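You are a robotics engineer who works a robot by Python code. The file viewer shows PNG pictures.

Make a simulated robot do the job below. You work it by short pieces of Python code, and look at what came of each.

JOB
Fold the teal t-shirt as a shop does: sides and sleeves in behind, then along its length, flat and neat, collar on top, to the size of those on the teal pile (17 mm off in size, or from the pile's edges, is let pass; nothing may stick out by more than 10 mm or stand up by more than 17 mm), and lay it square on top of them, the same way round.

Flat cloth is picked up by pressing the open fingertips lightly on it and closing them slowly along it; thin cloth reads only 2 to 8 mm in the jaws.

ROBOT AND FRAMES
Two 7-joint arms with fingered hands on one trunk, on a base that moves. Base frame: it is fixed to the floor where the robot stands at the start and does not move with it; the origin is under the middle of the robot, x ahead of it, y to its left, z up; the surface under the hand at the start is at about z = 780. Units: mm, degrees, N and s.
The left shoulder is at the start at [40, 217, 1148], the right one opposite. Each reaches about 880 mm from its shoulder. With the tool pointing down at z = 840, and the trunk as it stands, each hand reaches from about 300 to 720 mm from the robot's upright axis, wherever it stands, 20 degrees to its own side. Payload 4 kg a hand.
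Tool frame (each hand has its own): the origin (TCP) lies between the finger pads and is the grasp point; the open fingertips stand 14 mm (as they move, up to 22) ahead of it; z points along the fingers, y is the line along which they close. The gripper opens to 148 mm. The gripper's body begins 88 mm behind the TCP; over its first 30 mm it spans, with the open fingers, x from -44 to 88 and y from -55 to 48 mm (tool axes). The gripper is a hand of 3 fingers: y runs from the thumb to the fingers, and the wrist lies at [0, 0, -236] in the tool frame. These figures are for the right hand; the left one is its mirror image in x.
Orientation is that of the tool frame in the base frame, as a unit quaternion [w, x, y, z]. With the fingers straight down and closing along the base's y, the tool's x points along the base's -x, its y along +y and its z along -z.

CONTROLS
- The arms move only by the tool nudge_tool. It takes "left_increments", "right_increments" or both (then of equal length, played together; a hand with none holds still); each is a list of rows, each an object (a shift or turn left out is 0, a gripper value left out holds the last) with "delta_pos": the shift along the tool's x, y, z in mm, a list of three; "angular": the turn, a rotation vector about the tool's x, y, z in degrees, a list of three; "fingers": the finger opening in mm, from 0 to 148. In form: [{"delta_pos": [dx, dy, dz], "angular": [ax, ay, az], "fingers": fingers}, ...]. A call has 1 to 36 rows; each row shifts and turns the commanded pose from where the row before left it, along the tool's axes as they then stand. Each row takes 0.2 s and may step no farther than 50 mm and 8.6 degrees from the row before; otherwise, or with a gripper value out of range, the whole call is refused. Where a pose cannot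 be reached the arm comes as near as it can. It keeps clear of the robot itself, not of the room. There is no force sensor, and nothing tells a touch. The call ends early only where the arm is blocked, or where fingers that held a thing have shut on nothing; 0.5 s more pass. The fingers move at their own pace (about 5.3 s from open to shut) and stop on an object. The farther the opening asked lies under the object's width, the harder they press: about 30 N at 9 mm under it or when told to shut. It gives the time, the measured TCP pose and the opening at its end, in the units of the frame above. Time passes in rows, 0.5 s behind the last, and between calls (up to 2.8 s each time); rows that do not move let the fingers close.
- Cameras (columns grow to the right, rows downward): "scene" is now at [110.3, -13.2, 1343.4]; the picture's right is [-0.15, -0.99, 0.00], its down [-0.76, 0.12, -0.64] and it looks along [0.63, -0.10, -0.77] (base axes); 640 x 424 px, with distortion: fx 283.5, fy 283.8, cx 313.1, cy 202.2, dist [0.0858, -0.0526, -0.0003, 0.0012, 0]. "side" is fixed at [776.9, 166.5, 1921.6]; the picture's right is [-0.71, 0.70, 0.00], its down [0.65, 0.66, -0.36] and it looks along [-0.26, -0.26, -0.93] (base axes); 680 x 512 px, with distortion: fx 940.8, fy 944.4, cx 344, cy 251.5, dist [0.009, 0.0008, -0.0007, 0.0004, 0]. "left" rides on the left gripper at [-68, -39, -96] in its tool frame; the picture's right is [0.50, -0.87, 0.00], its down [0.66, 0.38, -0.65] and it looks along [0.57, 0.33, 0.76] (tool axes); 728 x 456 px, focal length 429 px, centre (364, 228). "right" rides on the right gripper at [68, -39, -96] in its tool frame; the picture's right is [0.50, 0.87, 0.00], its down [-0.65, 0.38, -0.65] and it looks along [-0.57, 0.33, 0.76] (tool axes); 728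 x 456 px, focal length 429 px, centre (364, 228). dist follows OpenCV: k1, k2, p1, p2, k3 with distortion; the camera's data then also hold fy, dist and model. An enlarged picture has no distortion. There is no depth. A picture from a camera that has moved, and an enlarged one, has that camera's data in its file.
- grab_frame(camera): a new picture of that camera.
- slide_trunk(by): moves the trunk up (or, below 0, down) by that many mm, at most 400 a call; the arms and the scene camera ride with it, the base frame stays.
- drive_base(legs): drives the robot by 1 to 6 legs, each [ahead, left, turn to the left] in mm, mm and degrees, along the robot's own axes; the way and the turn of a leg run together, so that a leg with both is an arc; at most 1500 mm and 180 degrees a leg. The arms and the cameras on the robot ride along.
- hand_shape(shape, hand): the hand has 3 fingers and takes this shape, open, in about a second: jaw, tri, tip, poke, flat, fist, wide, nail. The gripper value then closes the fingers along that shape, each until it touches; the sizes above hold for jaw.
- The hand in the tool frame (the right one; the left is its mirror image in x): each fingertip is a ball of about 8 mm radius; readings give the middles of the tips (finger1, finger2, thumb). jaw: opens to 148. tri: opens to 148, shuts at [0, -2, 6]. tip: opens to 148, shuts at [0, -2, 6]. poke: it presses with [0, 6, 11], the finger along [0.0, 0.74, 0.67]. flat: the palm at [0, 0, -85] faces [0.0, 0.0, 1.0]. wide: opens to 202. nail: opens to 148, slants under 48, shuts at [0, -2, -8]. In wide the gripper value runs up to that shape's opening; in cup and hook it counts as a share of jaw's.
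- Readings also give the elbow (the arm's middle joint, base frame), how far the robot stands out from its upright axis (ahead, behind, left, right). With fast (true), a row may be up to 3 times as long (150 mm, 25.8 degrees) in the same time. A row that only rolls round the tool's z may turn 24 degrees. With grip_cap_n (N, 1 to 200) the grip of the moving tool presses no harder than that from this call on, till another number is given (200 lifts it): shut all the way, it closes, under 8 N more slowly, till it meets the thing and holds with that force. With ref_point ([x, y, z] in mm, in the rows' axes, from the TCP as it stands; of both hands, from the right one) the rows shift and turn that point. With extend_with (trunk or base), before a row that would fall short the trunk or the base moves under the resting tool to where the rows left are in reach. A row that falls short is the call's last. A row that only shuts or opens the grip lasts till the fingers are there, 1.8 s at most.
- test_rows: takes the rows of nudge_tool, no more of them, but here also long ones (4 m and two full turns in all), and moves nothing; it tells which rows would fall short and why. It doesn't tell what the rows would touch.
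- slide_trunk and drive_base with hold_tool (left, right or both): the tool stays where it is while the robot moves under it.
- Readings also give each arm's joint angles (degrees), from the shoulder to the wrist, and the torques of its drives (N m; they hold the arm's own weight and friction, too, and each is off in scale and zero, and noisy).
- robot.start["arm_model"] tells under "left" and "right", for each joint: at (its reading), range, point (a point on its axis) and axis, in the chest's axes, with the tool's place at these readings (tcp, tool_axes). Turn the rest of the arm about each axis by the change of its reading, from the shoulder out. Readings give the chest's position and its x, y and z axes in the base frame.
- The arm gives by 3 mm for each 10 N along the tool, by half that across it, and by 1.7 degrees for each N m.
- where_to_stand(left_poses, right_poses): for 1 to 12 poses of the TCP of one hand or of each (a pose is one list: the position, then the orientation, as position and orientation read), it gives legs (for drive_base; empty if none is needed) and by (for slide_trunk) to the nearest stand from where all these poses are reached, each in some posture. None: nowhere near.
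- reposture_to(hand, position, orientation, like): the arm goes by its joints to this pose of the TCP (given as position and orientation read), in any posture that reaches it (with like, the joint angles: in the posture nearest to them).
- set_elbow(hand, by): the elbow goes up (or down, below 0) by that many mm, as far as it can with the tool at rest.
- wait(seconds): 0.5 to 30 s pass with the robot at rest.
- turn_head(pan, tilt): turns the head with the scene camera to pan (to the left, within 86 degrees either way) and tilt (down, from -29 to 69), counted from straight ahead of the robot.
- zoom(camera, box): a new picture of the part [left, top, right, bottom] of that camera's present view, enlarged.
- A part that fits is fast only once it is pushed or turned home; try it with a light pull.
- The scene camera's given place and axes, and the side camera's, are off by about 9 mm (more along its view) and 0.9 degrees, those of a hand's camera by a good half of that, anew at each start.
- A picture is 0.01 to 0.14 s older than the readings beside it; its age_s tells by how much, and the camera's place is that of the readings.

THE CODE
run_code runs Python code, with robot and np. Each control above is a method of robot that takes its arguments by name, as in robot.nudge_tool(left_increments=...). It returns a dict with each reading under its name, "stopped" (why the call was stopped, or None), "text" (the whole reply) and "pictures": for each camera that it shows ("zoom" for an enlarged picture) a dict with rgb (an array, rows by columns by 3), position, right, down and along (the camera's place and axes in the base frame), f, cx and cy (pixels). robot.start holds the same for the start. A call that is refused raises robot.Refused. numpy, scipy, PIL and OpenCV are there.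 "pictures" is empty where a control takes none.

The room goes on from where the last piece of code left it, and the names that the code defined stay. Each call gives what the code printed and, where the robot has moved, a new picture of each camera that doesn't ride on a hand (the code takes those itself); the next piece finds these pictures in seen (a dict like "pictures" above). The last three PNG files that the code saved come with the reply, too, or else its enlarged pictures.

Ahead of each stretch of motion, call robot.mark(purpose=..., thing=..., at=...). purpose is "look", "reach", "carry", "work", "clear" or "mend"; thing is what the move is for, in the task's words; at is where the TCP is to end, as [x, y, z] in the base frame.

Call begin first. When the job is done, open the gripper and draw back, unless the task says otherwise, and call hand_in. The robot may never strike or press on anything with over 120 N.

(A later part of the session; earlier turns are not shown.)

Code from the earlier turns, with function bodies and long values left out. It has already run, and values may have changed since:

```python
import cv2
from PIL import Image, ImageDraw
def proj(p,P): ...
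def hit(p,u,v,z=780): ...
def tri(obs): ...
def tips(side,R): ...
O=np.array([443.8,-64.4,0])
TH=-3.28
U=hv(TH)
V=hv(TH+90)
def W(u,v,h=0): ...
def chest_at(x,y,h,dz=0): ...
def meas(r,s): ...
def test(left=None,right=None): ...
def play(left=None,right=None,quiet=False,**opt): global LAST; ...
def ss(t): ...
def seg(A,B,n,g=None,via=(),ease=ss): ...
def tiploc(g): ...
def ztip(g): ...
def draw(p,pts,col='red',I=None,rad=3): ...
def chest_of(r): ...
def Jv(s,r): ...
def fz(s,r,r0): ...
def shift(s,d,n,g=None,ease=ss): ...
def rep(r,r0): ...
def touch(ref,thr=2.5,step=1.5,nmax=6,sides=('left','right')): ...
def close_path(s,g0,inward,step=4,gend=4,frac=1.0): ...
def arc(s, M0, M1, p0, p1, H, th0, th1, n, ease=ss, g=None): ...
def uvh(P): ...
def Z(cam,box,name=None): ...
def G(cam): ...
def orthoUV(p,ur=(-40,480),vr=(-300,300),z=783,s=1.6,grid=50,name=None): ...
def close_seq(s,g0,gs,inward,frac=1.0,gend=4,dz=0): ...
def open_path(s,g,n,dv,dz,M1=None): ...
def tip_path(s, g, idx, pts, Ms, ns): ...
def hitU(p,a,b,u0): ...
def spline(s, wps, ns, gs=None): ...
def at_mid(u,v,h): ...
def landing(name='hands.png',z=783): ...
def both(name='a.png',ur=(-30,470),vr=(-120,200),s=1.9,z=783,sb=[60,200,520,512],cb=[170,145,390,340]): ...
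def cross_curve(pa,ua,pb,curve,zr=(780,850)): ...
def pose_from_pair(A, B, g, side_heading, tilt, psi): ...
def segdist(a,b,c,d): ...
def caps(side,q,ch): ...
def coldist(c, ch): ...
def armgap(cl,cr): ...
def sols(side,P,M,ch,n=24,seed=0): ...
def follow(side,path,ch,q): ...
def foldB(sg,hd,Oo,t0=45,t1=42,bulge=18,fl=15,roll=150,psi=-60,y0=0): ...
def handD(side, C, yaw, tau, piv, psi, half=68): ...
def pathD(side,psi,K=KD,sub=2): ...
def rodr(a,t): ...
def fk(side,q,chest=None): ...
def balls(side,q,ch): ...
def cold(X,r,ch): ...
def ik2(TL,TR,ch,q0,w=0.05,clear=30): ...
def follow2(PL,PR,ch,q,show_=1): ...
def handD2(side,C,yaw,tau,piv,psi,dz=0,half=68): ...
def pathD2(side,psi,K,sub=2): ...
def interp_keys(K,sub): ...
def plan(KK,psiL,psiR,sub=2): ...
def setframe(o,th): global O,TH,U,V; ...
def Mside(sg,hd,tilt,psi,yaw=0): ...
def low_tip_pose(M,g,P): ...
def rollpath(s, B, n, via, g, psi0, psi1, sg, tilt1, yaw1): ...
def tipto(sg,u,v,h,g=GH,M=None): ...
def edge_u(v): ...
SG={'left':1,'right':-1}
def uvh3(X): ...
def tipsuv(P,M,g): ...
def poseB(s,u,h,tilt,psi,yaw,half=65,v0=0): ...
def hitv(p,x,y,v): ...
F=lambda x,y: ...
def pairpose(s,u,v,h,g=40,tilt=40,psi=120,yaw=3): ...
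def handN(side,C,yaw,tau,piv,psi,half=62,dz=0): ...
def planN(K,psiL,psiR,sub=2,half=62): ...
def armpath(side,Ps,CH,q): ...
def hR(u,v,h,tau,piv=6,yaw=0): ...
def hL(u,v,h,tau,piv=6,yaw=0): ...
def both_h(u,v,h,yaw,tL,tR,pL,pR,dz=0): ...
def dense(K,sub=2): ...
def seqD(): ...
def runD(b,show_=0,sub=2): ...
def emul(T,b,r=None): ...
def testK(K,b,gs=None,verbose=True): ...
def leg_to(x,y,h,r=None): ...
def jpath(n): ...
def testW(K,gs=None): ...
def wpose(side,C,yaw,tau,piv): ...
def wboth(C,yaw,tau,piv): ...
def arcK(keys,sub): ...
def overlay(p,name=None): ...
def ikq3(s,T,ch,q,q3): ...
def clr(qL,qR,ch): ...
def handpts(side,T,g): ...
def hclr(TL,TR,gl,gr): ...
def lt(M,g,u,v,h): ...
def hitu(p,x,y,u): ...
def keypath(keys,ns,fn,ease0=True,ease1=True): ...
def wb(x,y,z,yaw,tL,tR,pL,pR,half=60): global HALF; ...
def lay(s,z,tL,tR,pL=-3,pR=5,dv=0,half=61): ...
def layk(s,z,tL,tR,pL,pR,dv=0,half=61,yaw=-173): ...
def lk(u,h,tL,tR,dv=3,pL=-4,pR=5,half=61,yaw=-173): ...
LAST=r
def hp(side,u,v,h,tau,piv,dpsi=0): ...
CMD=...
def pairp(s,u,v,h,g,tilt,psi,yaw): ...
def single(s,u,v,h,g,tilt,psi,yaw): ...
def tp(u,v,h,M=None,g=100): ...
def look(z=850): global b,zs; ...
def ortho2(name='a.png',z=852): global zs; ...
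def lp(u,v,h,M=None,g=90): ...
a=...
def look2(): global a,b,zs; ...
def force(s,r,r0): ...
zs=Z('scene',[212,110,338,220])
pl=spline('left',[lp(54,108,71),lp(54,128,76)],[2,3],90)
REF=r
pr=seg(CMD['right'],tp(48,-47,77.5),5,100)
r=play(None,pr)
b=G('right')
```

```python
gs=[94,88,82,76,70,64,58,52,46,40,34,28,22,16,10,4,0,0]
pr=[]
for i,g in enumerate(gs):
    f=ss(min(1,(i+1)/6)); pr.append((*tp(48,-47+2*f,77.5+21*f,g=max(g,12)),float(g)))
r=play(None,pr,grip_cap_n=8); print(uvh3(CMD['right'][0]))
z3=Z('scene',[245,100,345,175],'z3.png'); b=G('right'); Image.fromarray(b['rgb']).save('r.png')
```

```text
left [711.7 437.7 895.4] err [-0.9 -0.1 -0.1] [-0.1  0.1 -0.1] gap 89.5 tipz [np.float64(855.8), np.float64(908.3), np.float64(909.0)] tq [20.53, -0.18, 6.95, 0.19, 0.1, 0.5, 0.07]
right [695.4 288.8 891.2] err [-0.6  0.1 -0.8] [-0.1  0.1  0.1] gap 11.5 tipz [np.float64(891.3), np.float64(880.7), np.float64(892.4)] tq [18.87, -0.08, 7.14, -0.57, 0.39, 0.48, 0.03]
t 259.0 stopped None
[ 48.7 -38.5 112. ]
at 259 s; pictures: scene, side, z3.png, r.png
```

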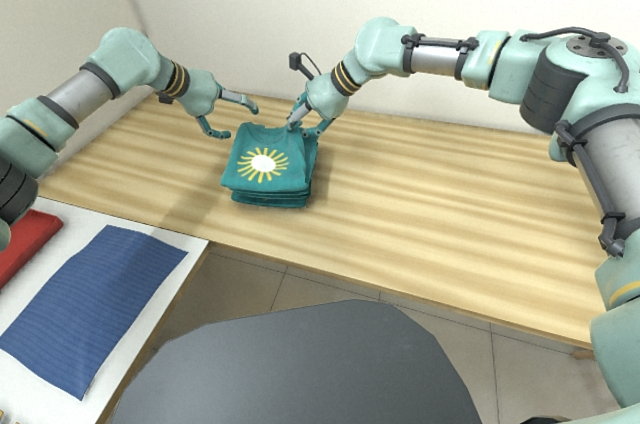

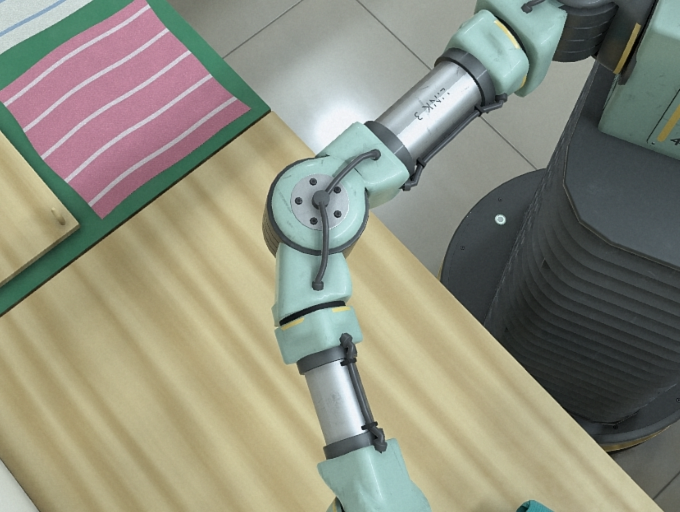

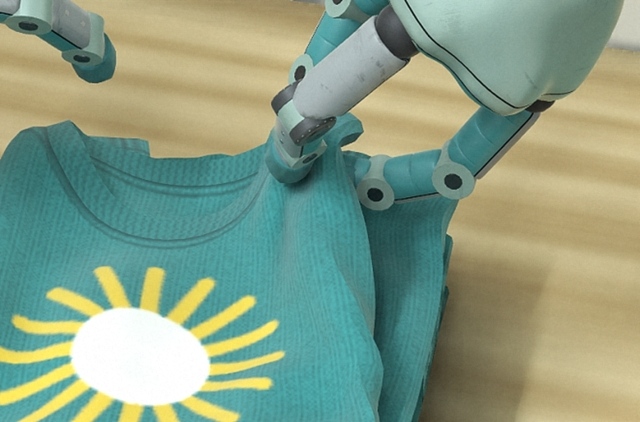

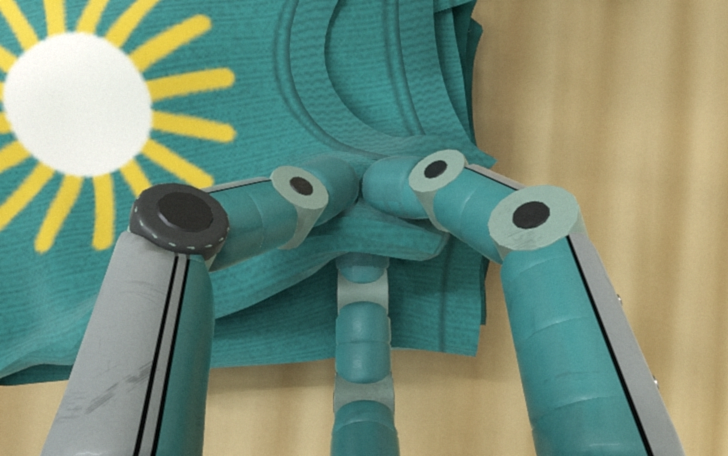

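```python
P0,M0=CMD['right']
pr=seg(CMD['right'],(W(48,-59,110),M0),6)
robot.mark(purpose='work',thing='top half of the teal t-shirt: square it over the lower half',at=pr[-1][0].round().tolist())
r=play(None,pr); look2()
```

```text
left [711.8 437.6 895.6] err [-0.8 -0.2  0.1] [-0.1  0.1 -0.1] gap 89.5 tipz [np.float64(856.0), np.float64(908.5), np.float64(909.2)] tq [20.69, 0.25, 7.27, 0.57, 0.15, 0.42, 0.09]
right [697.3 268.4 889.3] err [-0.5  0.1 -0.7] [-0.1 -0.   0.1] gap 10.7 tipz [np.float64(889.4), np.float64(878.8), np.float64(890.4)] tq [18.58, -0.14, 7.08, -0.67, 0.52, 0.49, -0.05]
t 260.6 stopped None
at 261 s; pictures: scene, side, a.png, n1.png, l.png
```

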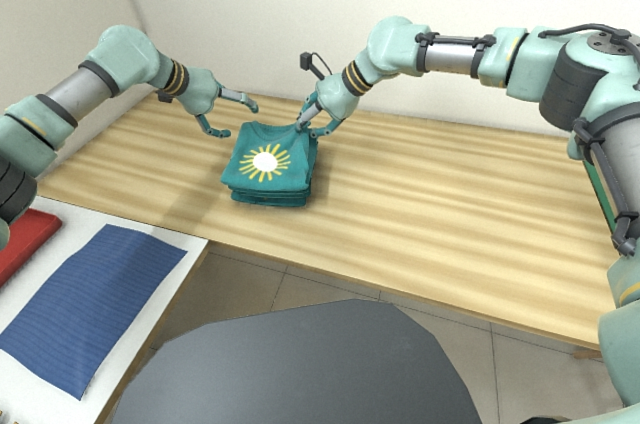

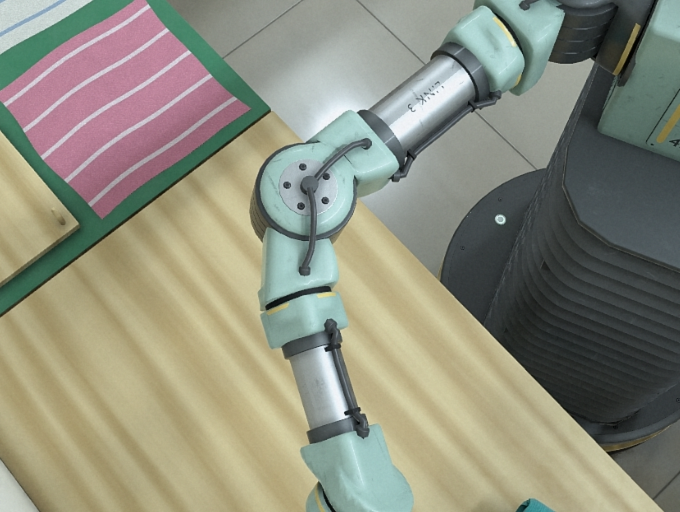

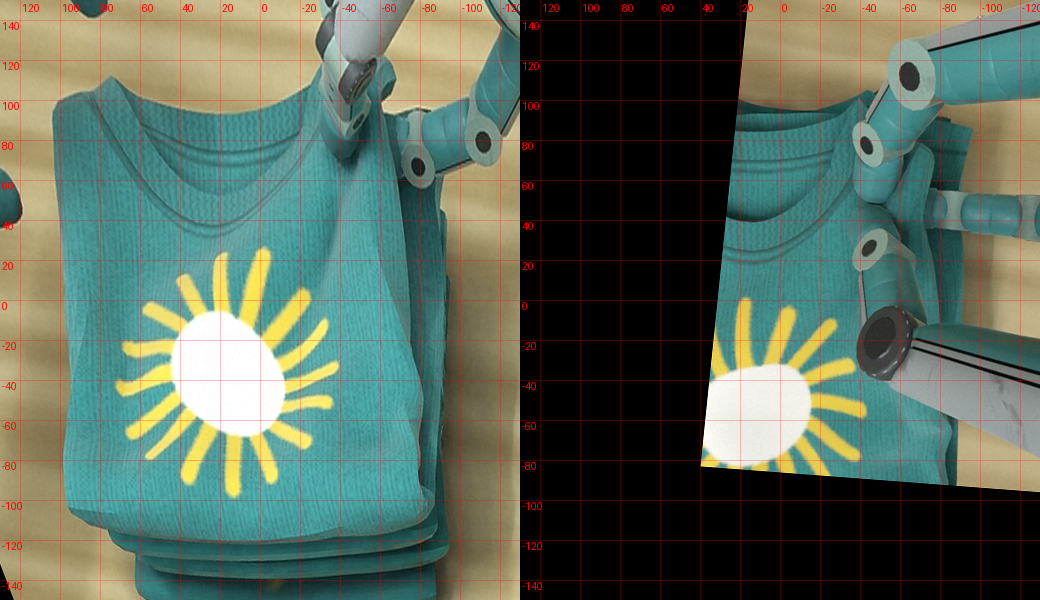

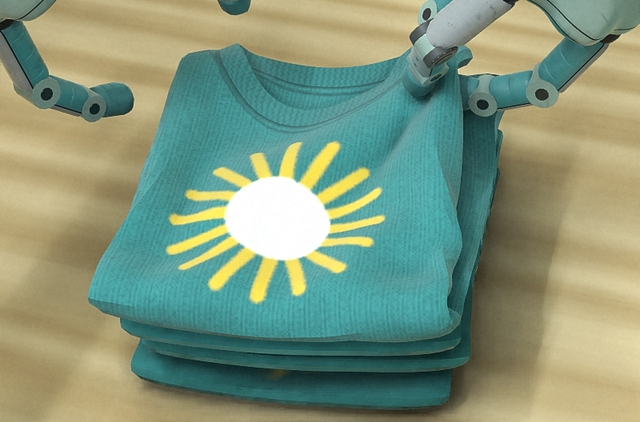

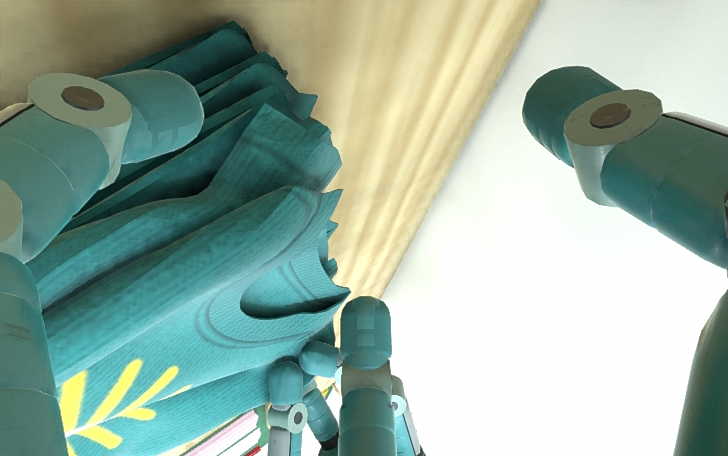

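```python
for nm,obs in dict(shL=[(zs,183,57),(a,290,188)],tipL=[(zs,236,44),(a,343,190)],sun=[(zs,277,218),(a,50,450)]).items():
    X,e=tri(obs); print(nm,uvh3(X),np.round(e,1))
print('hem L corner',[uvh3(hit(a,265,104,780+h)) for h in(62,66,70)],'hem L roll',[uvh3(hit(a,*p,780+h)) for p in[(205,190),(130,208),(50,255)] for h in(70,78)])
print('top L roll',[[uvh3(hit(a,*p,780+h)) for h in(80,90)] for p in[(230,222),(150,275),(50,335)]])
print('scene L silhouette',[[uvh3(hit(zs,*p,780+h)) for h in(80,90,100)] for p in[(172,85),(155,140),(135,195),(105,255),(90,298)]])
Image.fromarray(b['rgb']).save('r.png'); print(uvh3(b['position']))
```

```text
shL [72.8 93.4 88.6] [0.4 0.4]
tipL [94.7 68.2 85.2] [1.4 1.4]
sun [-57.2   8.3  91.5] [1.3 1.3]
hem L corner [array([ 80.9, 103.1,  62. ]), array([ 79.5, 107.6,  66. ]), array([ 78.1, 112.1,  70. ])] hem L roll [array([50.2, 87.3, 70. ]), array([49.8, 98.5, 78. ]), array([28.4, 96.8, 70. ]), array([ 29.9, 107.2,  78. ]), array([ 2.9, 94.2, 70. ]), array([  6.7, 104.8,  78. ])]
top L roll [[array([51.9, 77.8, 80. ]), array([51.1, 94.7, 90. ])], [array([20.2, 72.8, 80. ]), array([23.4, 90.3, 90. ])], [array([-14.5,  70.6,  80. ]), array([-7. , 88.4, 90. ])]]
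scene L silhouette [[array([57.3, 97.4, 80. ]), array([44.1, 91.5, 90. ]), array([ 30.9,  85.6, 100. ])], [array([ 8.4, 93.1, 80. ]), array([-3.6, 87.2, 90. ]), array([-15.7,  81.4, 100. ])], [array([-36.4,  90.6,  80. ]), array([-47.3,  84.9,  90. ]), array([-58.3,  79.1, 100. ])], [array([-81.4,  92.3,  80. ]), array([-91.2,  86.5,  90. ]), array([-101.1,   80.7,  100. ])], [array([-110.9,   90.3,   80. ]), array([-120. ,   84.5,   90. ]), array([-129.2,   78.8,  100. ])]]
[ 46.7 -68.6 235.9]
at 261 s; pictures: r.png
```

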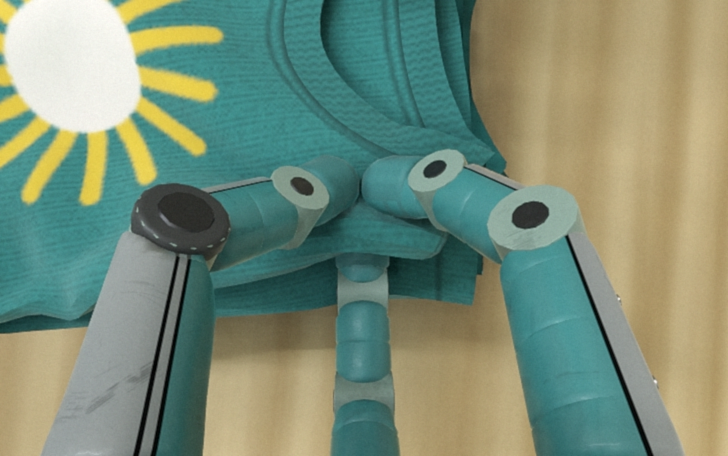

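```python
pr=seg(CMD['right'],(W(48,-66,106),M0),3)
Tp=pr[-1][0]+M0@tiploc(11)[1]; c=uvh3(Tp); print(c)
for i,g in enumerate([17,23,29,35,41,47,53,58]): pr.append((*tp(c[0],c[1],c[2]-.3*(i+1),g=g),float(g)))
sv=dict(CMD); CMD['right']=pr[-1][:2]
pr+=spline('right',[tp(50,c[1]-15,91,g=64),tp(56,-108,93,g=76),tp(70,-118,98,g=90)],[3,3,3],[64,76,90]); CMD=sv
robot.mark(purpose='clear',thing='top half of the teal t-shirt',at=pr[-1][0].round().tolist())
r=play(None,pr); look2()
```

```text
[ 47.4 -72.2  92.8]
left [711.8 437.5 895.4] err [-0.8 -0.3 -0.1] [-0.1  0.1 -0.1] gap 89.5 tipz [np.float64(855.8), np.float64(908.3), np.float64(909.0)] tq [21.06, 0.09, 7.18, 0.24, 0.12, 0.45, 0.08]
right [725.9 247.2 917.3] err [-0.3 -0.3 -0.8] [-0.1  0.1  0.1] gap 88.8 tipz [np.float64(930.5), np.float64(877.5), np.float64(930.4)] tq [18.22, -1.18, 7.21, -1.09, 0.58, 0.3, -0.06]
t 265.1 stopped None
at 265 s; pictures: scene, side, a.png, n1.png, l.png
```

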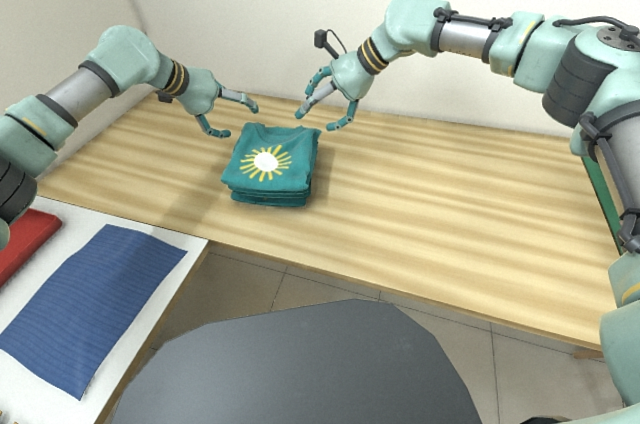

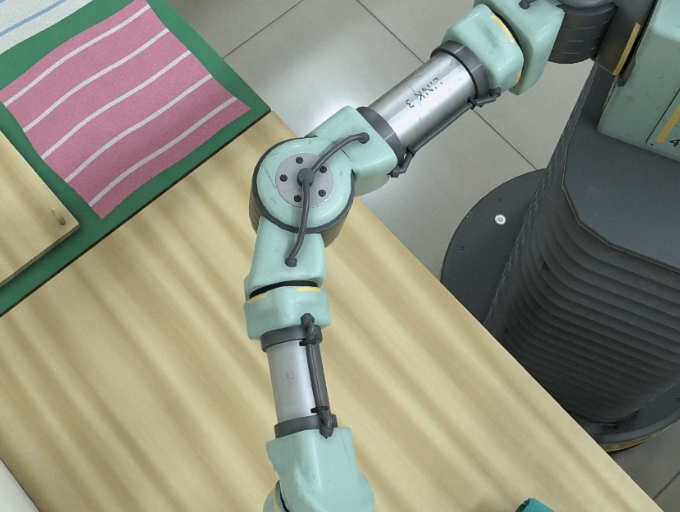

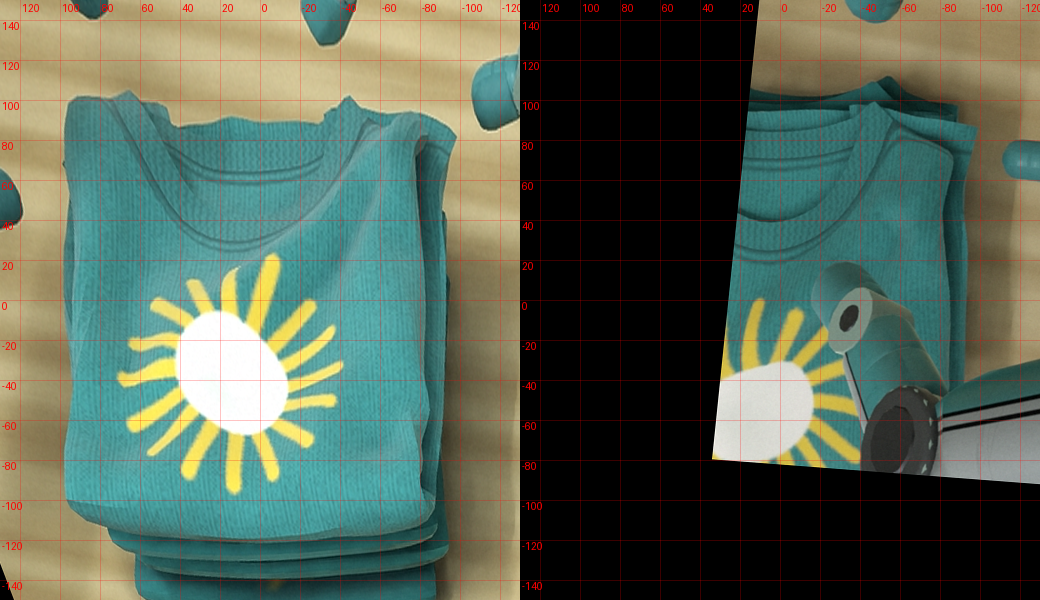

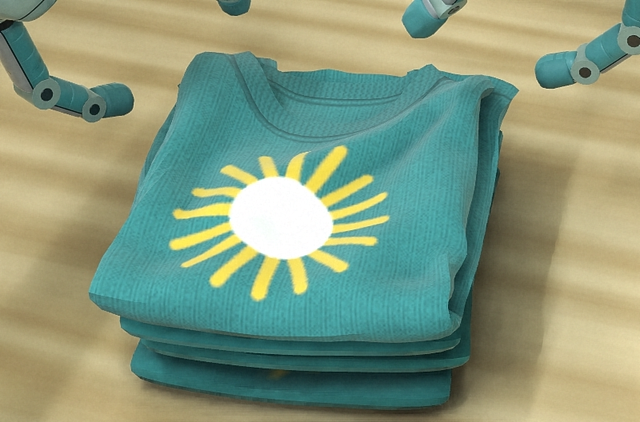

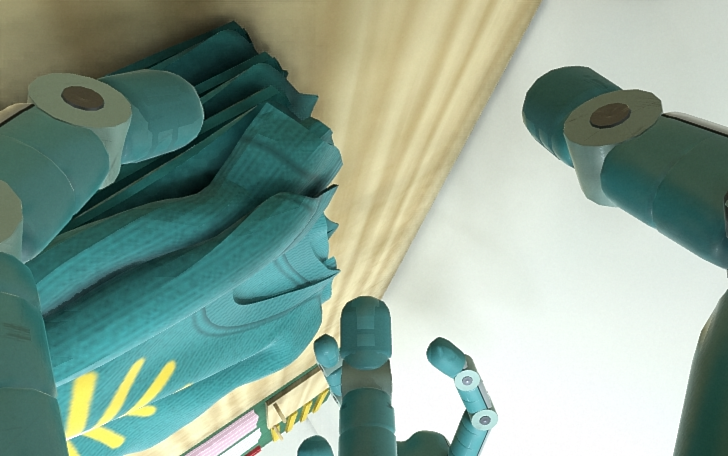

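```python
zs=Z('scene',[212,110,338,210],'n1.png'); zl=Z('left',[0,90,420,456],'z1.png'); zr2=Z('right',[0,0,480,300],'z2.png')
print(uvh3(b['position']))
for px in[(322,318),(303,348),(250,368),(205,412),(172,452)]: print(px,[hitv(a,*px,v) for v in(-10,-40,-60)])
```

```text
[ 72.6 -92.8 263.8]
(322, 318) [array([ 68.7, -10. , 105.3]), array([ 71.7, -40. ,  98. ]), array([ 73.7, -60. ,  93.1])]
(303, 348) [array([ 52.4, -10. , 112.8]), array([ 53.2, -40. , 106.4]), array([ 53.8, -60. , 102.2])]
(250, 368) [array([ 25.7, -10. , 106.1]), array([ 23. , -40. ,  98.8]), array([ 21.2, -60. ,  94. ])]
(205, 412) [array([ -1.3, -10. , 111.6]), array([ -7.6, -40. , 105.1]), array([-11.9, -60. , 100.7])]
(172, 452) [array([-20.9, -10. , 118.3]), array([-29.9, -40. , 112.7]), array([-35.9, -60. , 108.9])]
at 265 s; pictures: n1.png, z1.png, z2.png
```

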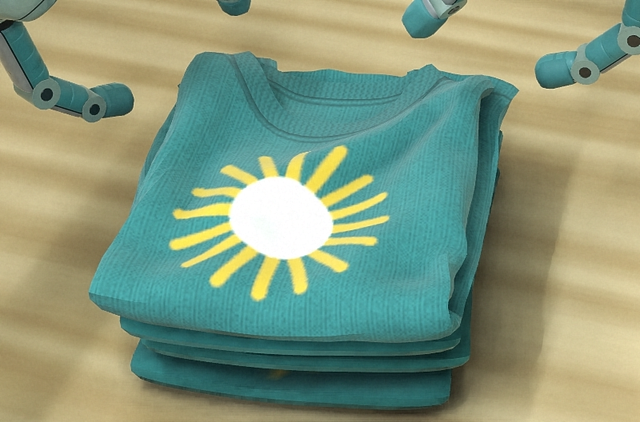

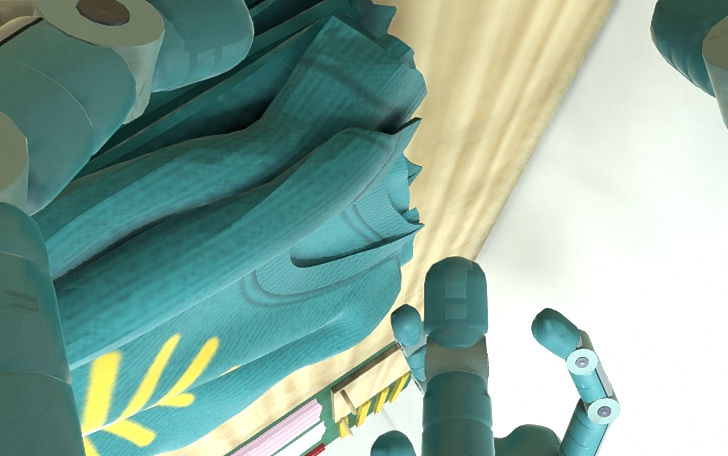

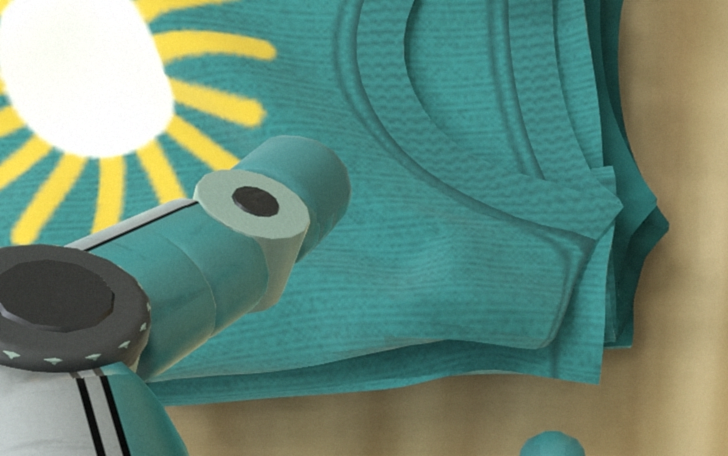

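```python
ptsS=dict(r0=(342,150),r1=(368,180),r2=(385,197),r3=(387,219),r4=(373,241),r_1=(304,155),r_2=(264,160),r_3=(226,171),r_4=(196,192),neck=(300,141),tipR=(432,65),shR=(486,90),hemR=(517,92))
ptsR=dict(r0=(256,112),r_1=(270,50),r1=(236,165),r3=(106,215),r4=(22,236),neck=(338,40),tipR=(622,205),shR=(548,346),hemR=(599,383))
ptsL=dict(r_1=(235,367),r_2=(214,342),r_3=(176,338),r_4=(113,356),neck=(241,282),tipR=(424,226))
for k in ptsS:
    obs=[(zs,*ptsS[k])]+([(zr2,*ptsR[k])] if k in ptsR else [])+([(zl,*ptsL[k])] if k in ptsL else [])
    if len(obs)>1:
        X,e=tri(obs); print(k,uvh3(X),np.round(e,1))
def sweep(cams,ur,vr,hs,s=1.0,win=15):
    us=np.arange(ur[1],ur[0],-1/s); vs=np.arange(vr[1],vr[0],-1/s); A,B=np.meshgrid(us,vs,indexing='ij'); sc=[]
    gs=[cv2.cvtColor(np.ascontiguousarray(p['rgb']),cv2.COLOR_RGB2GRAY).astype(np.float32) for p in cams]
    for h in hs:
        P=O+A[...,None]*U+B[...,None]*V+np.array([0,0,780+h]); im=[]
        for p,g in zip(cams,gs):
            q=proj(p,P).astype(np.float32); x=np.log(cv2.remap(g,q[...,0],q[...,1],cv2.INTER_LINEAR)+5); x=cv2.GaussianBlur(x,(0,0),.6*s)-cv2.GaussianBlur(x,(0,0),3*s)
            im.append(x/np.sqrt(cv2.GaussianBlur(x*x,(0,0),win*s/3)+1e-6))
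        sc.append(cv2.GaussianBlur(im[0]*im[1],(0,0),win*s/3))
    sc=np.array(sc); return np.array(hs)[sc.argmax(0)],sc.max(0),us,vs
H,Q,us,vs=sweep([zs,zr2],(-70,105),(-100,40),np.arange(64,116,1.),1.5,15)
for i in range(8,len(us),22): print('u%4.0f'%us[i],' '.join(('%4.0f'%H[i,j] if Q[i,j]>.35 else '   .') for j in range(8,len(vs),22)))
print('     ',' '.join('%4.0f'%vs[j] for j in range(8,len(vs),22)))
```

```text
r0 [  0.1 -13.5  87.6] [1.1 1.1]
r1 [-10.6 -26.4  78.3] [1. 1.]
r3 [-44.9 -40.6  83.8] [3. 3.]
r4 [-66.3 -41.1  87.3] [0.8 0.8]
r_1 [ 0.5  3.3 91.6] [7.8 6.4 7.9]
r_2 [-2.5 25.4 89.1] [7.5 7.5]
r_3 [-8.7 43.6 86.8] [9. 9.]
r_4 [-23.4  54.7  85.1] [10.3 10.3]
neck [19.1 13.  75.5] [2.8 3.4 1.7]
tipR [ 98.2 -47.1  76. ] [1.9 0.9 1.5]
shR [ 72.7 -83.4  77.5] [3. 3.]
hemR [ 87.  -97.8  66.8] [1. 1.]
u 100    .    .    .   96    .    .    .   88   88    .
u  85    .    .    .    .    .    .    .  100  100    .
u  70    .    .   67   67   68    .   80    .    .    .
u  56    .    .    .    .    .   80    .    .    .    .
u  41    .    .   65   66    .   81    .    .   96    .
u  26    .    .    .   97    .    .    .    .   70    .
u  12    .    .    .    .    .  103    .    .   77  109
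u  -3    .    .    .   94    .   87    .    .  115   78
u -18    .    .    .   89   79    .    .    .   87   75
u -32    .    .    .    .   78    .    .    .    .    .
u -47    .    .    .    .   71    .    .    .    .    .
u -62   64    .    .    .   70    .    .    .    .    .
        35   20    5   -9  -24  -39  -53  -68  -83  -97
at 265 s; pictures: none, as the robot has not moved
```

```python
q0=np.r_[LAST['left_joint angles'],LAST['right_joint angles']]; dz=LAST['chest position'][2]-1147.3; print(q0,LAST['left_elbow'])
for b3 in[(110,92,14),(120,90,12),(115,92,16)]:
    ch=chest_at(*b3,dz); print(b3)
    K=[(CMD['left'],CMD['right']),(single('left',75,110,86,90,43,60,22),single('right',76,-100,88,90,43,-60,6)),(single('left',75,72,76,90,43,60,22),single('right',76,-68,76,90,43,-60,6))]
    qs=follow2([k[0] for k in K],[k[1] for k in K],ch,q0,1); print([round(hclr(*k,90,90)) for k in K],fk('left',qs[-1][:7],ch)[2][3].round(0))
```

```text
[  81.4   22.5  -72.7   59.1  106.7  -67.1 -120.4   95.3   31.4 -100.1   65.2  143.8  -61.    88.9] [291.0, 540.0, 1045.0]
(110, 92, 14)
0 [  79.   44.  -74.   86.  101.  -65. -105.] [  95.   24. -100.   71.  140.  -57.   93.] e 0.1 col 147 arm 139 (7, 7)
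1 [  78.   32.  -63.   57.  131.  -90. -148.] [ 93.  20. -99.  67. 139. -58.  93.] e 0.1 col 136 arm 101 (7, 7)
2 [  77.   30.  -65.   61.  128.  -85. -146.] [ 92.  16. -98.  63. 137. -57.  93.] e 0.0 col 123 arm 32 (7, 7)
[86, 55, -7] [ 374.  546. 1028.]
(120, 90, 12)
0 [  78.   49.  -74.   90.  100.  -64. -103.] [  95.   21. -100.   71.  139.  -56.   94.] e 0.1 col 142 arm 139 (7, 7)
1 [  77.   37.  -63.   64.  131.  -88. -146.] [ 93.  18. -99.  67. 138. -57.  93.] e 0.1 col 132 arm 101 (7, 7)
2 [  76.   36.  -65.   68.  128.  -83. -144.] [ 92.  13. -98.  63. 137. -56.  94.] e 0.0 col 118 arm 32 (7, 7)
[86, 55, -7] [ 376.  560. 1026.]
(115, 92, 16)
0 [  79.   42.  -75.   85.  101.  -65. -106.] [  96.   27. -101.   75.  138.  -55.   95.] e 0.1 col 156 arm 139 (7, 7)
1 [  78.   29.  -63.   56.  131.  -91. -149.] [  94.   24. -100.   71.  137.  -55.   95.] e 0.2 col 131 arm 101 (7, 7)
2 [  77.   28.  -65.   60.  128.  -85. -146.] [ 92.  20. -99.  68. 135. -54.  96.] e 0.0 col 125 arm 32 (7, 7)
[86, 55, -7] [ 373.  543. 1028.]
at 265 s; pictures: none, as the robot has not moved
```

```python
lg=leg_to(116,90,14); print(lg)
robot.mark(purpose='reach',thing='hem corners of the teal t-shirt that still show',at=single('left',75,110,86,90,43,60,22)[0].round().tolist())
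r=robot.drive_base(legs=[lg],hold_tool='both'); LAST=r; REF=r
print(r['robot x, y, heading'],r['stopped'],[(meas(r,s)[0]-CMD[s][0]).round(1) for s in SG],r['left_elbow'],r['right_elbow'],r['left_joint angles'],r['right_joint angles'])
CMD={s:meas(r,s) for s in SG}
def ortho2(z=852,box=None):
    global zs
    p=G('scene'); c=proj(p,W(0,0,70)); zs=Z('scene',[int(c[0]-72),int(c[1]-58),int(c[0]+72),int(c[1]+62)]); return np.array(orthoUV(zs,ur=(-150,150),vr=(-130,130),s=2.0,grid=20,z=z))
look2()
```

```text
[56.5, -15.8, -8.1]
[113.1, 96.3, 13.7] None [array([-0.6, -1.9, -0.5]), array([-0.2, -2.1, -0.9])] [309.0, 610.0, 1041.0] [569.0, -147.0, 1125.0] [78.1, 45.7, -73.4, 89.0, 99.3, -65.1, -102.9] [97.0, 24.3, -102.2, 74.2, 139.2, -54.5, 94.4]
at 267 s; pictures: scene, side, a.png, n1.png, l.png
```

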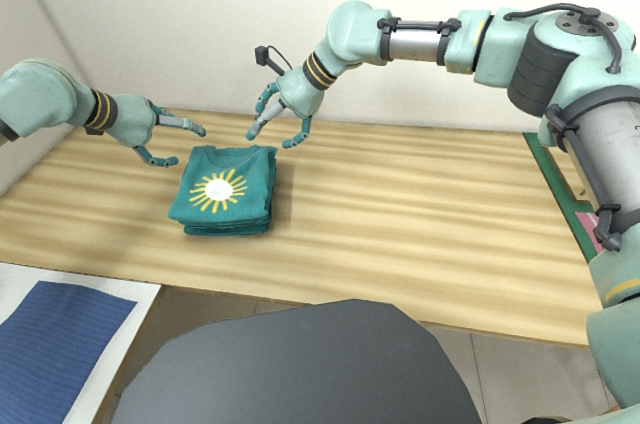

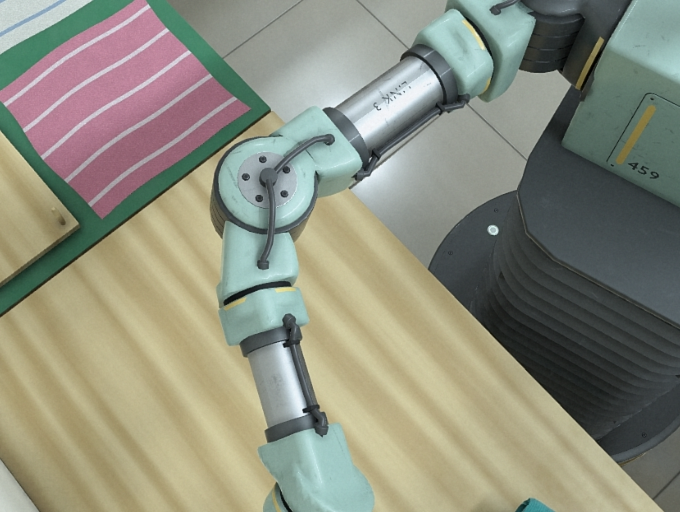

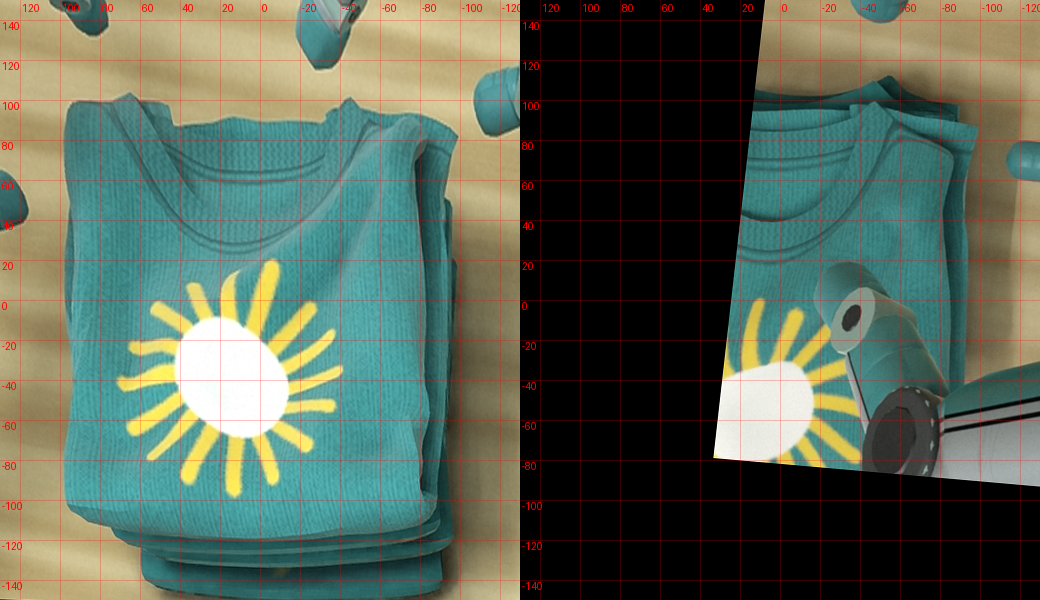

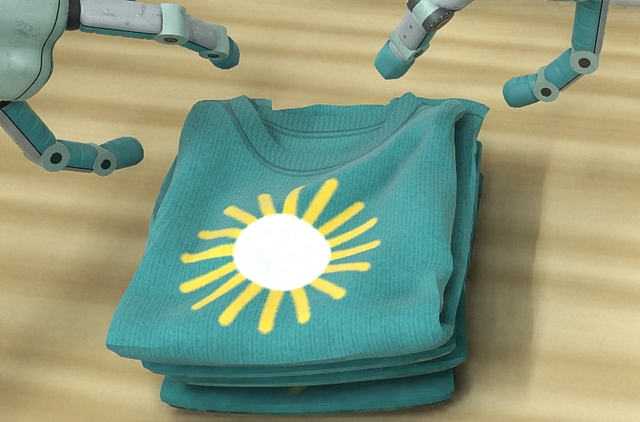

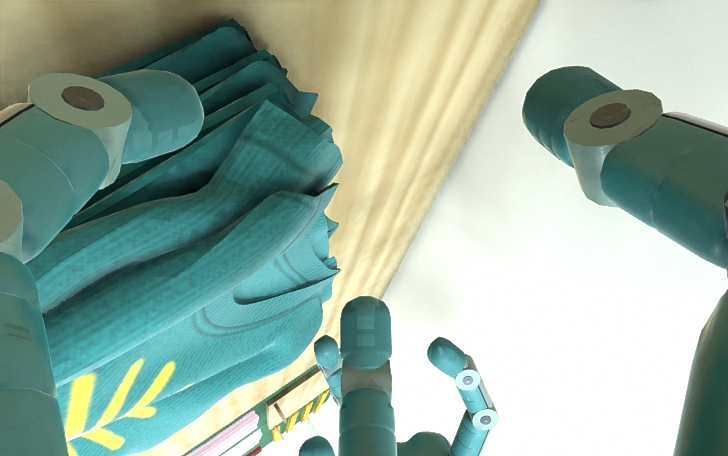

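```python
MLf=Mside(1,TH,43,60,22)
pr=spline('right',[tp(74,-100,88,g=90),tp(74,-91,76,g=90),tp(74,-66,76,g=90)],[3,2,5],90)
pl=seg(CMD['left'],lp(74,130,82),10,90)
print([round(hclr(x[:2],y[:2],90,90)) for x,y in zip(pl,pr)])
t=test(pl,pr)
if 'every row' in t['text']:
    robot.mark(purpose='work',thing='hem corner of the teal t-shirt: tuck it in',at=pr[-1][0].round().tolist())
    r=play(pl,pr); print(r['left_elbow'],[uvh3(t) for t in tips('right',r)]); look2()
```

```text
[81, 72, 65, 62, 60, 56, 52, 48, 45, 44]
left_increments 10 max step 1.7 4.9
right_increments 10 max step 9.4 0.2
every row is in reach
left fingertips at the last pose, as now bent (base frame): [[701.0, 458.0, 861.0], [690.0, 386.0, 915.0], [770.0, 429.0, 916.0]]
right fingertips at the last pose, as now bent (base frame): [[770.0, 323.0, 910.0], [725.0, 265.0, 857.0], [678.0, 321.0, 910.0]]
left [718.1 427.8 902.1] err [ 0.5 -0.6  0. ] [-0.1 -0.1 -0. ] gap 89.5 tipz [np.float64(861.8), np.float64(915.3), np.float64(916.3)] tq [18.63, 0.81, 7.09, 0.6, 0.32, 0.58, 0.14]
right [724.  299.2 896.3] err [ 0.1 -0.4  0.2] [ 0.1 -0.2  0.2] gap 89.2 tipz [np.float64(909.8), np.float64(854.9), np.float64(909.2)] tq [18.35, 0.19, 7.01, -0.99, 0.48, 0.29, -0.07]
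t 270.5 stopped None
[358.0, 569.0, 1037.0] [array([126.2, -12.5, 129.8]), array([ 74.6, -66. ,  74.9]), array([ 33.8,  -3.9, 129.2])]
at 270 s; pictures: scene, side, a.png, n1.png, l.png
```

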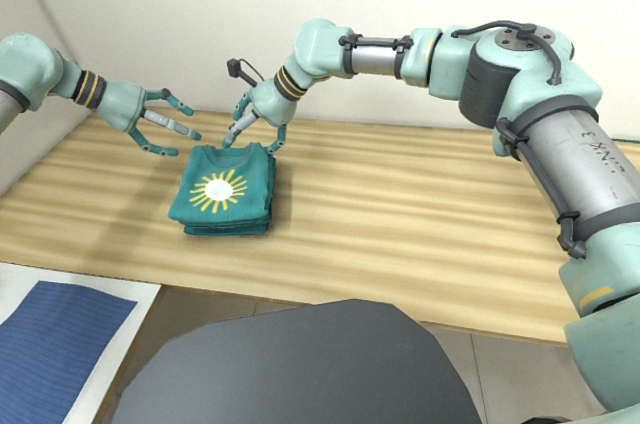

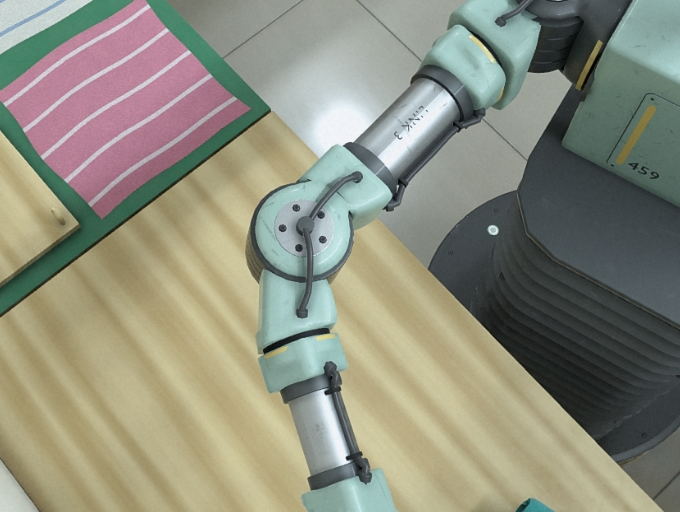

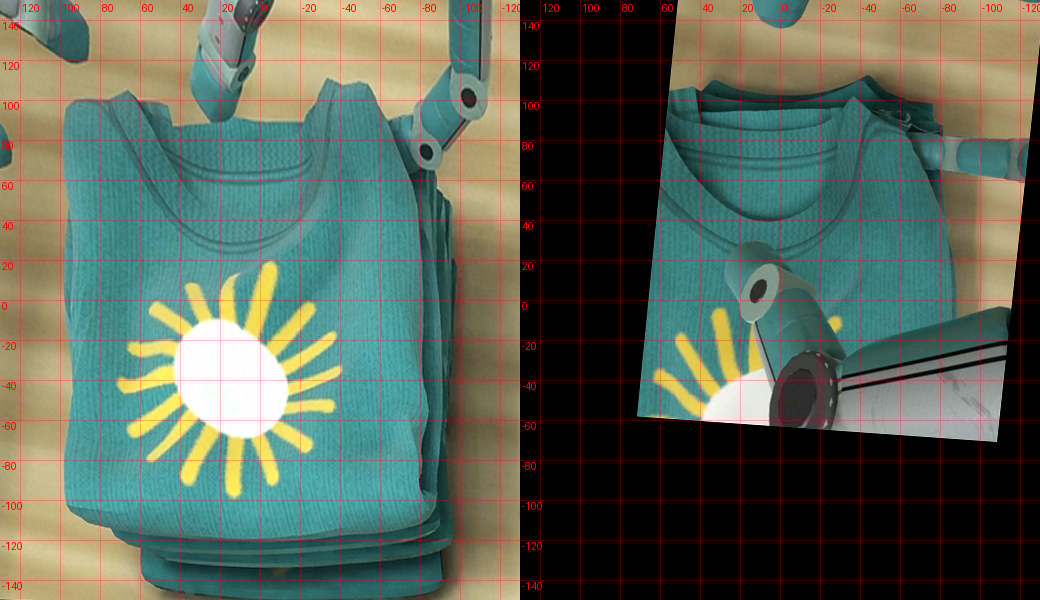

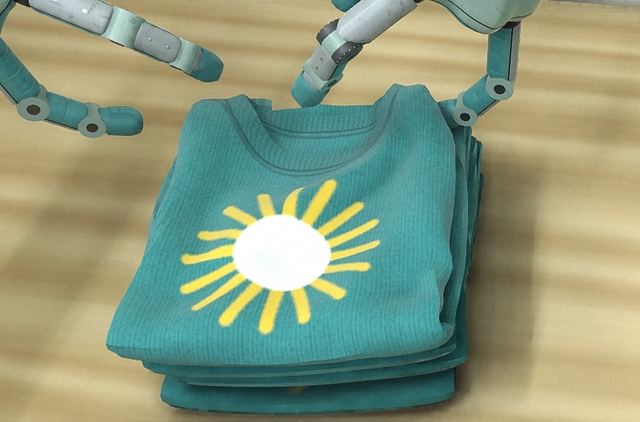

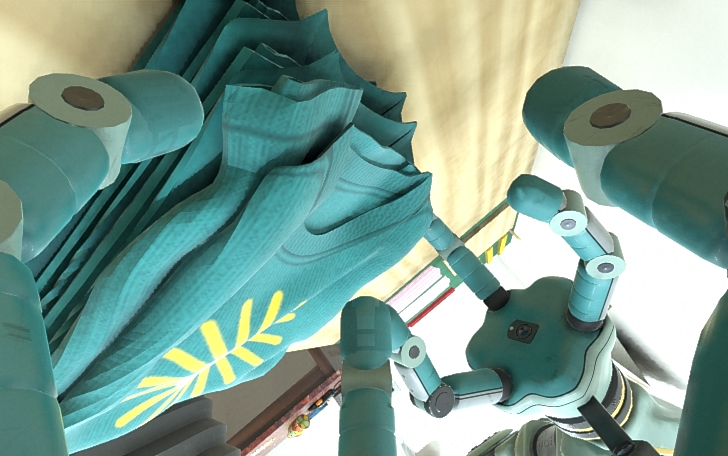

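```python
a_new=a
pr=spline('right',[tp(73,-68,86,g=90),tp(70,-88,88,g=90),tp(68,-112,90,g=90),tp(60,-135,104,g=90)],[2,3,3,2],90)
robot.mark(purpose='clear',thing='hem corner of the teal t-shirt',at=pr[-1][0].round().tolist())
r=play(None,pr); look2()
for nm,obs in dict(hemL=[(a,226,86),(zl,333,17)],shL=[(a,270,172),(zl,347,130),(zs,197,102)],dent=[(a,222,172),(zl,262,122)],flapin=[(a,362,90),(zs,271,100)]).items():
    X,e=tri(obs); print(nm,uvh3(X),np.round(e,1))
```

```text
left [718.5 427.5 902.3] err [ 0.9 -0.9  0.2] [-0.1 -0.1 -0. ] gap 89.5 tipz [np.float64(862.0), np.float64(915.5), np.float64(916.5)] tq [18.99, 0.5, 7.09, 0.11, 0.41, 0.45, 0.09]
right [718.3 228.1 923.9] err [-0.1 -1.3 -0.2] [ 0.1 -0.2  0.1] gap 89.2 tipz [np.float64(937.4), np.float64(883.5), np.float64(936.8)] tq [18.41, -0.16, 7.57, -1.06, 0.51, 0.35, -0.03]
t 272.9 stopped None
hemL [ 81.7 103.2  61.7] [0.3 0.3]
shL [72.4 86.  86.7] [3.4 3.2 6.4]
dent [52.4 81.6 65.4] [0.5 0.5]
flapin [109.6  49.8  64.6] [0.3 0.3]
at 273 s; pictures: scene, side, a.png, n1.png, l.png
```

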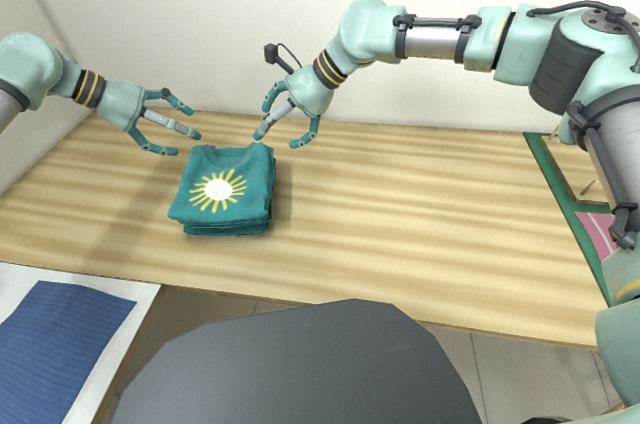

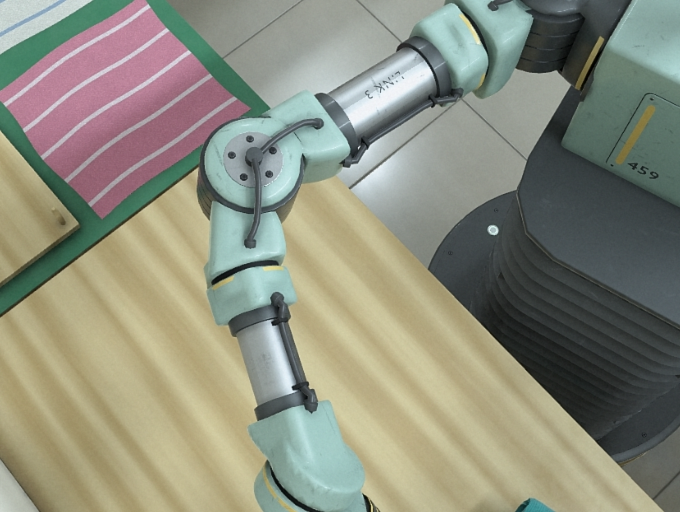

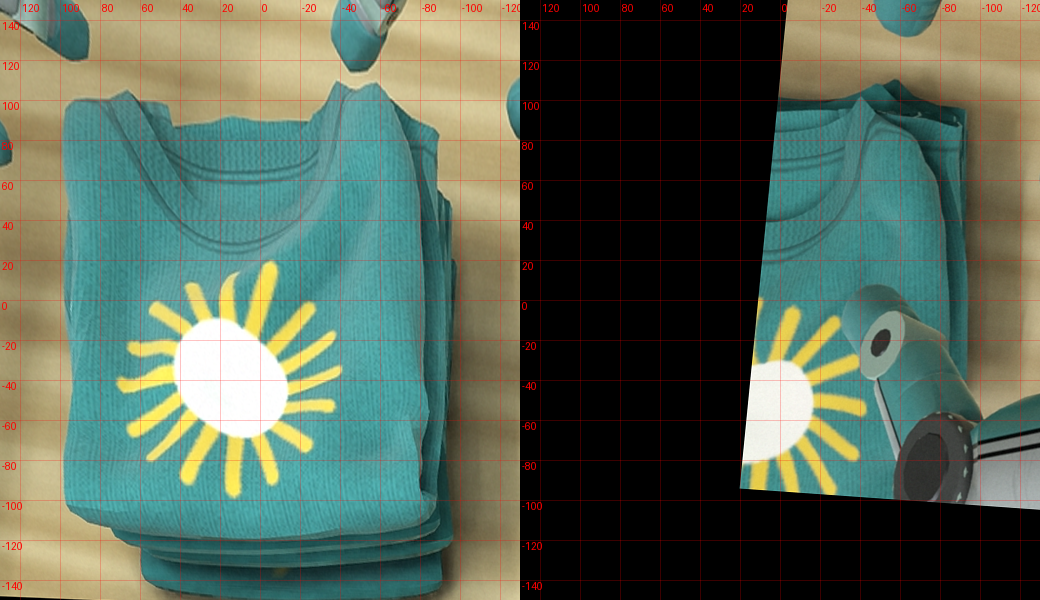

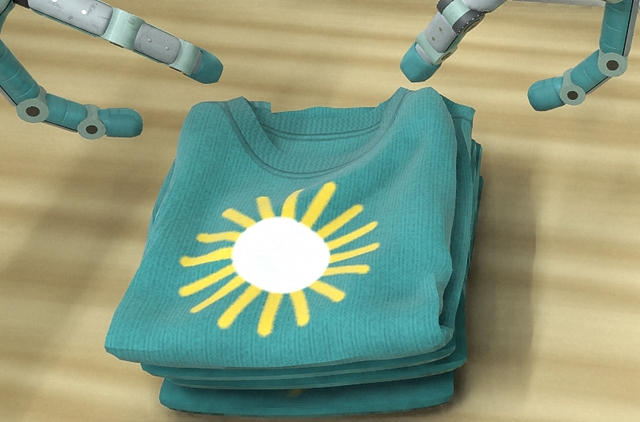

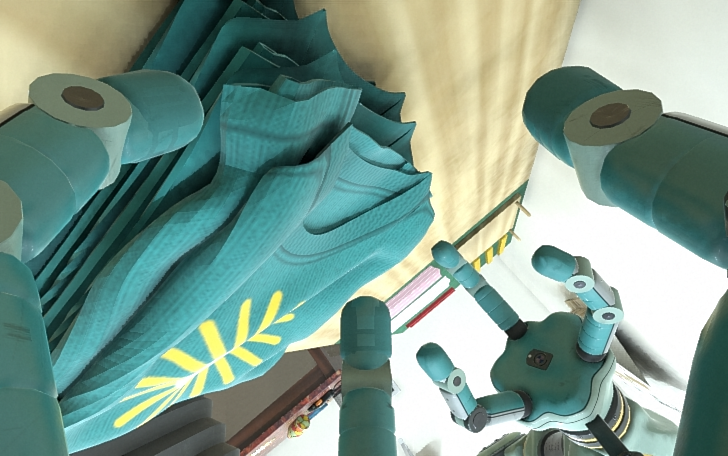

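```python
pl=spline('left',[lp(77,116,68),lp(78,106,71),lp(79,97,75.5),lp(81,78,76)],[3,2,2,4],90)
t=test(pl,None)
if 'every row' in t['text']:
    robot.mark(purpose='work',thing='left hem corner of the teal t-shirt: tuck it in',at=pl[-1][0].round().tolist())
    r=play(pl,None); print(r['left_elbow'],[uvh3(t) for t in tips('left',r)]); look2()
```

```text
left_increments 11 max step 8.9 0.0
every row is in reach
left fingertips at the last pose, as now bent (base frame): [[715.0, 407.0, 855.0], [704.0, 335.0, 909.0], [783.0, 379.0, 910.0]]
left [731.8 376.7 895.8] err [ 0.9 -0.9 -0.3] [-0.  -0.1 -0.2] gap 89.9 tipz [np.float64(855.5), np.float64(909.0), np.float64(910.0)] tq [19.6, 0.31, 7.23, 0.08, 0.32, 0.56, 0.12]
right [718.6 228.  924.1] err [ 0.2 -1.4  0. ] [ 0.1 -0.1  0.3] gap 89.2 tipz [np.float64(937.5), np.float64(883.6), np.float64(937.1)] tq [18.2, -0.57, 7.48, -1.09, 0.43, 0.41, -0.03]
t 275.5 stopped None
[374.0, 551.0, 1033.1] [array([81.6, 77. , 75.5]), array([ 62.1,   6.1, 129. ]), array([145.7,  39. , 130. ])]
at 275 s; pictures: scene, side, a.png, n1.png, l.png
```

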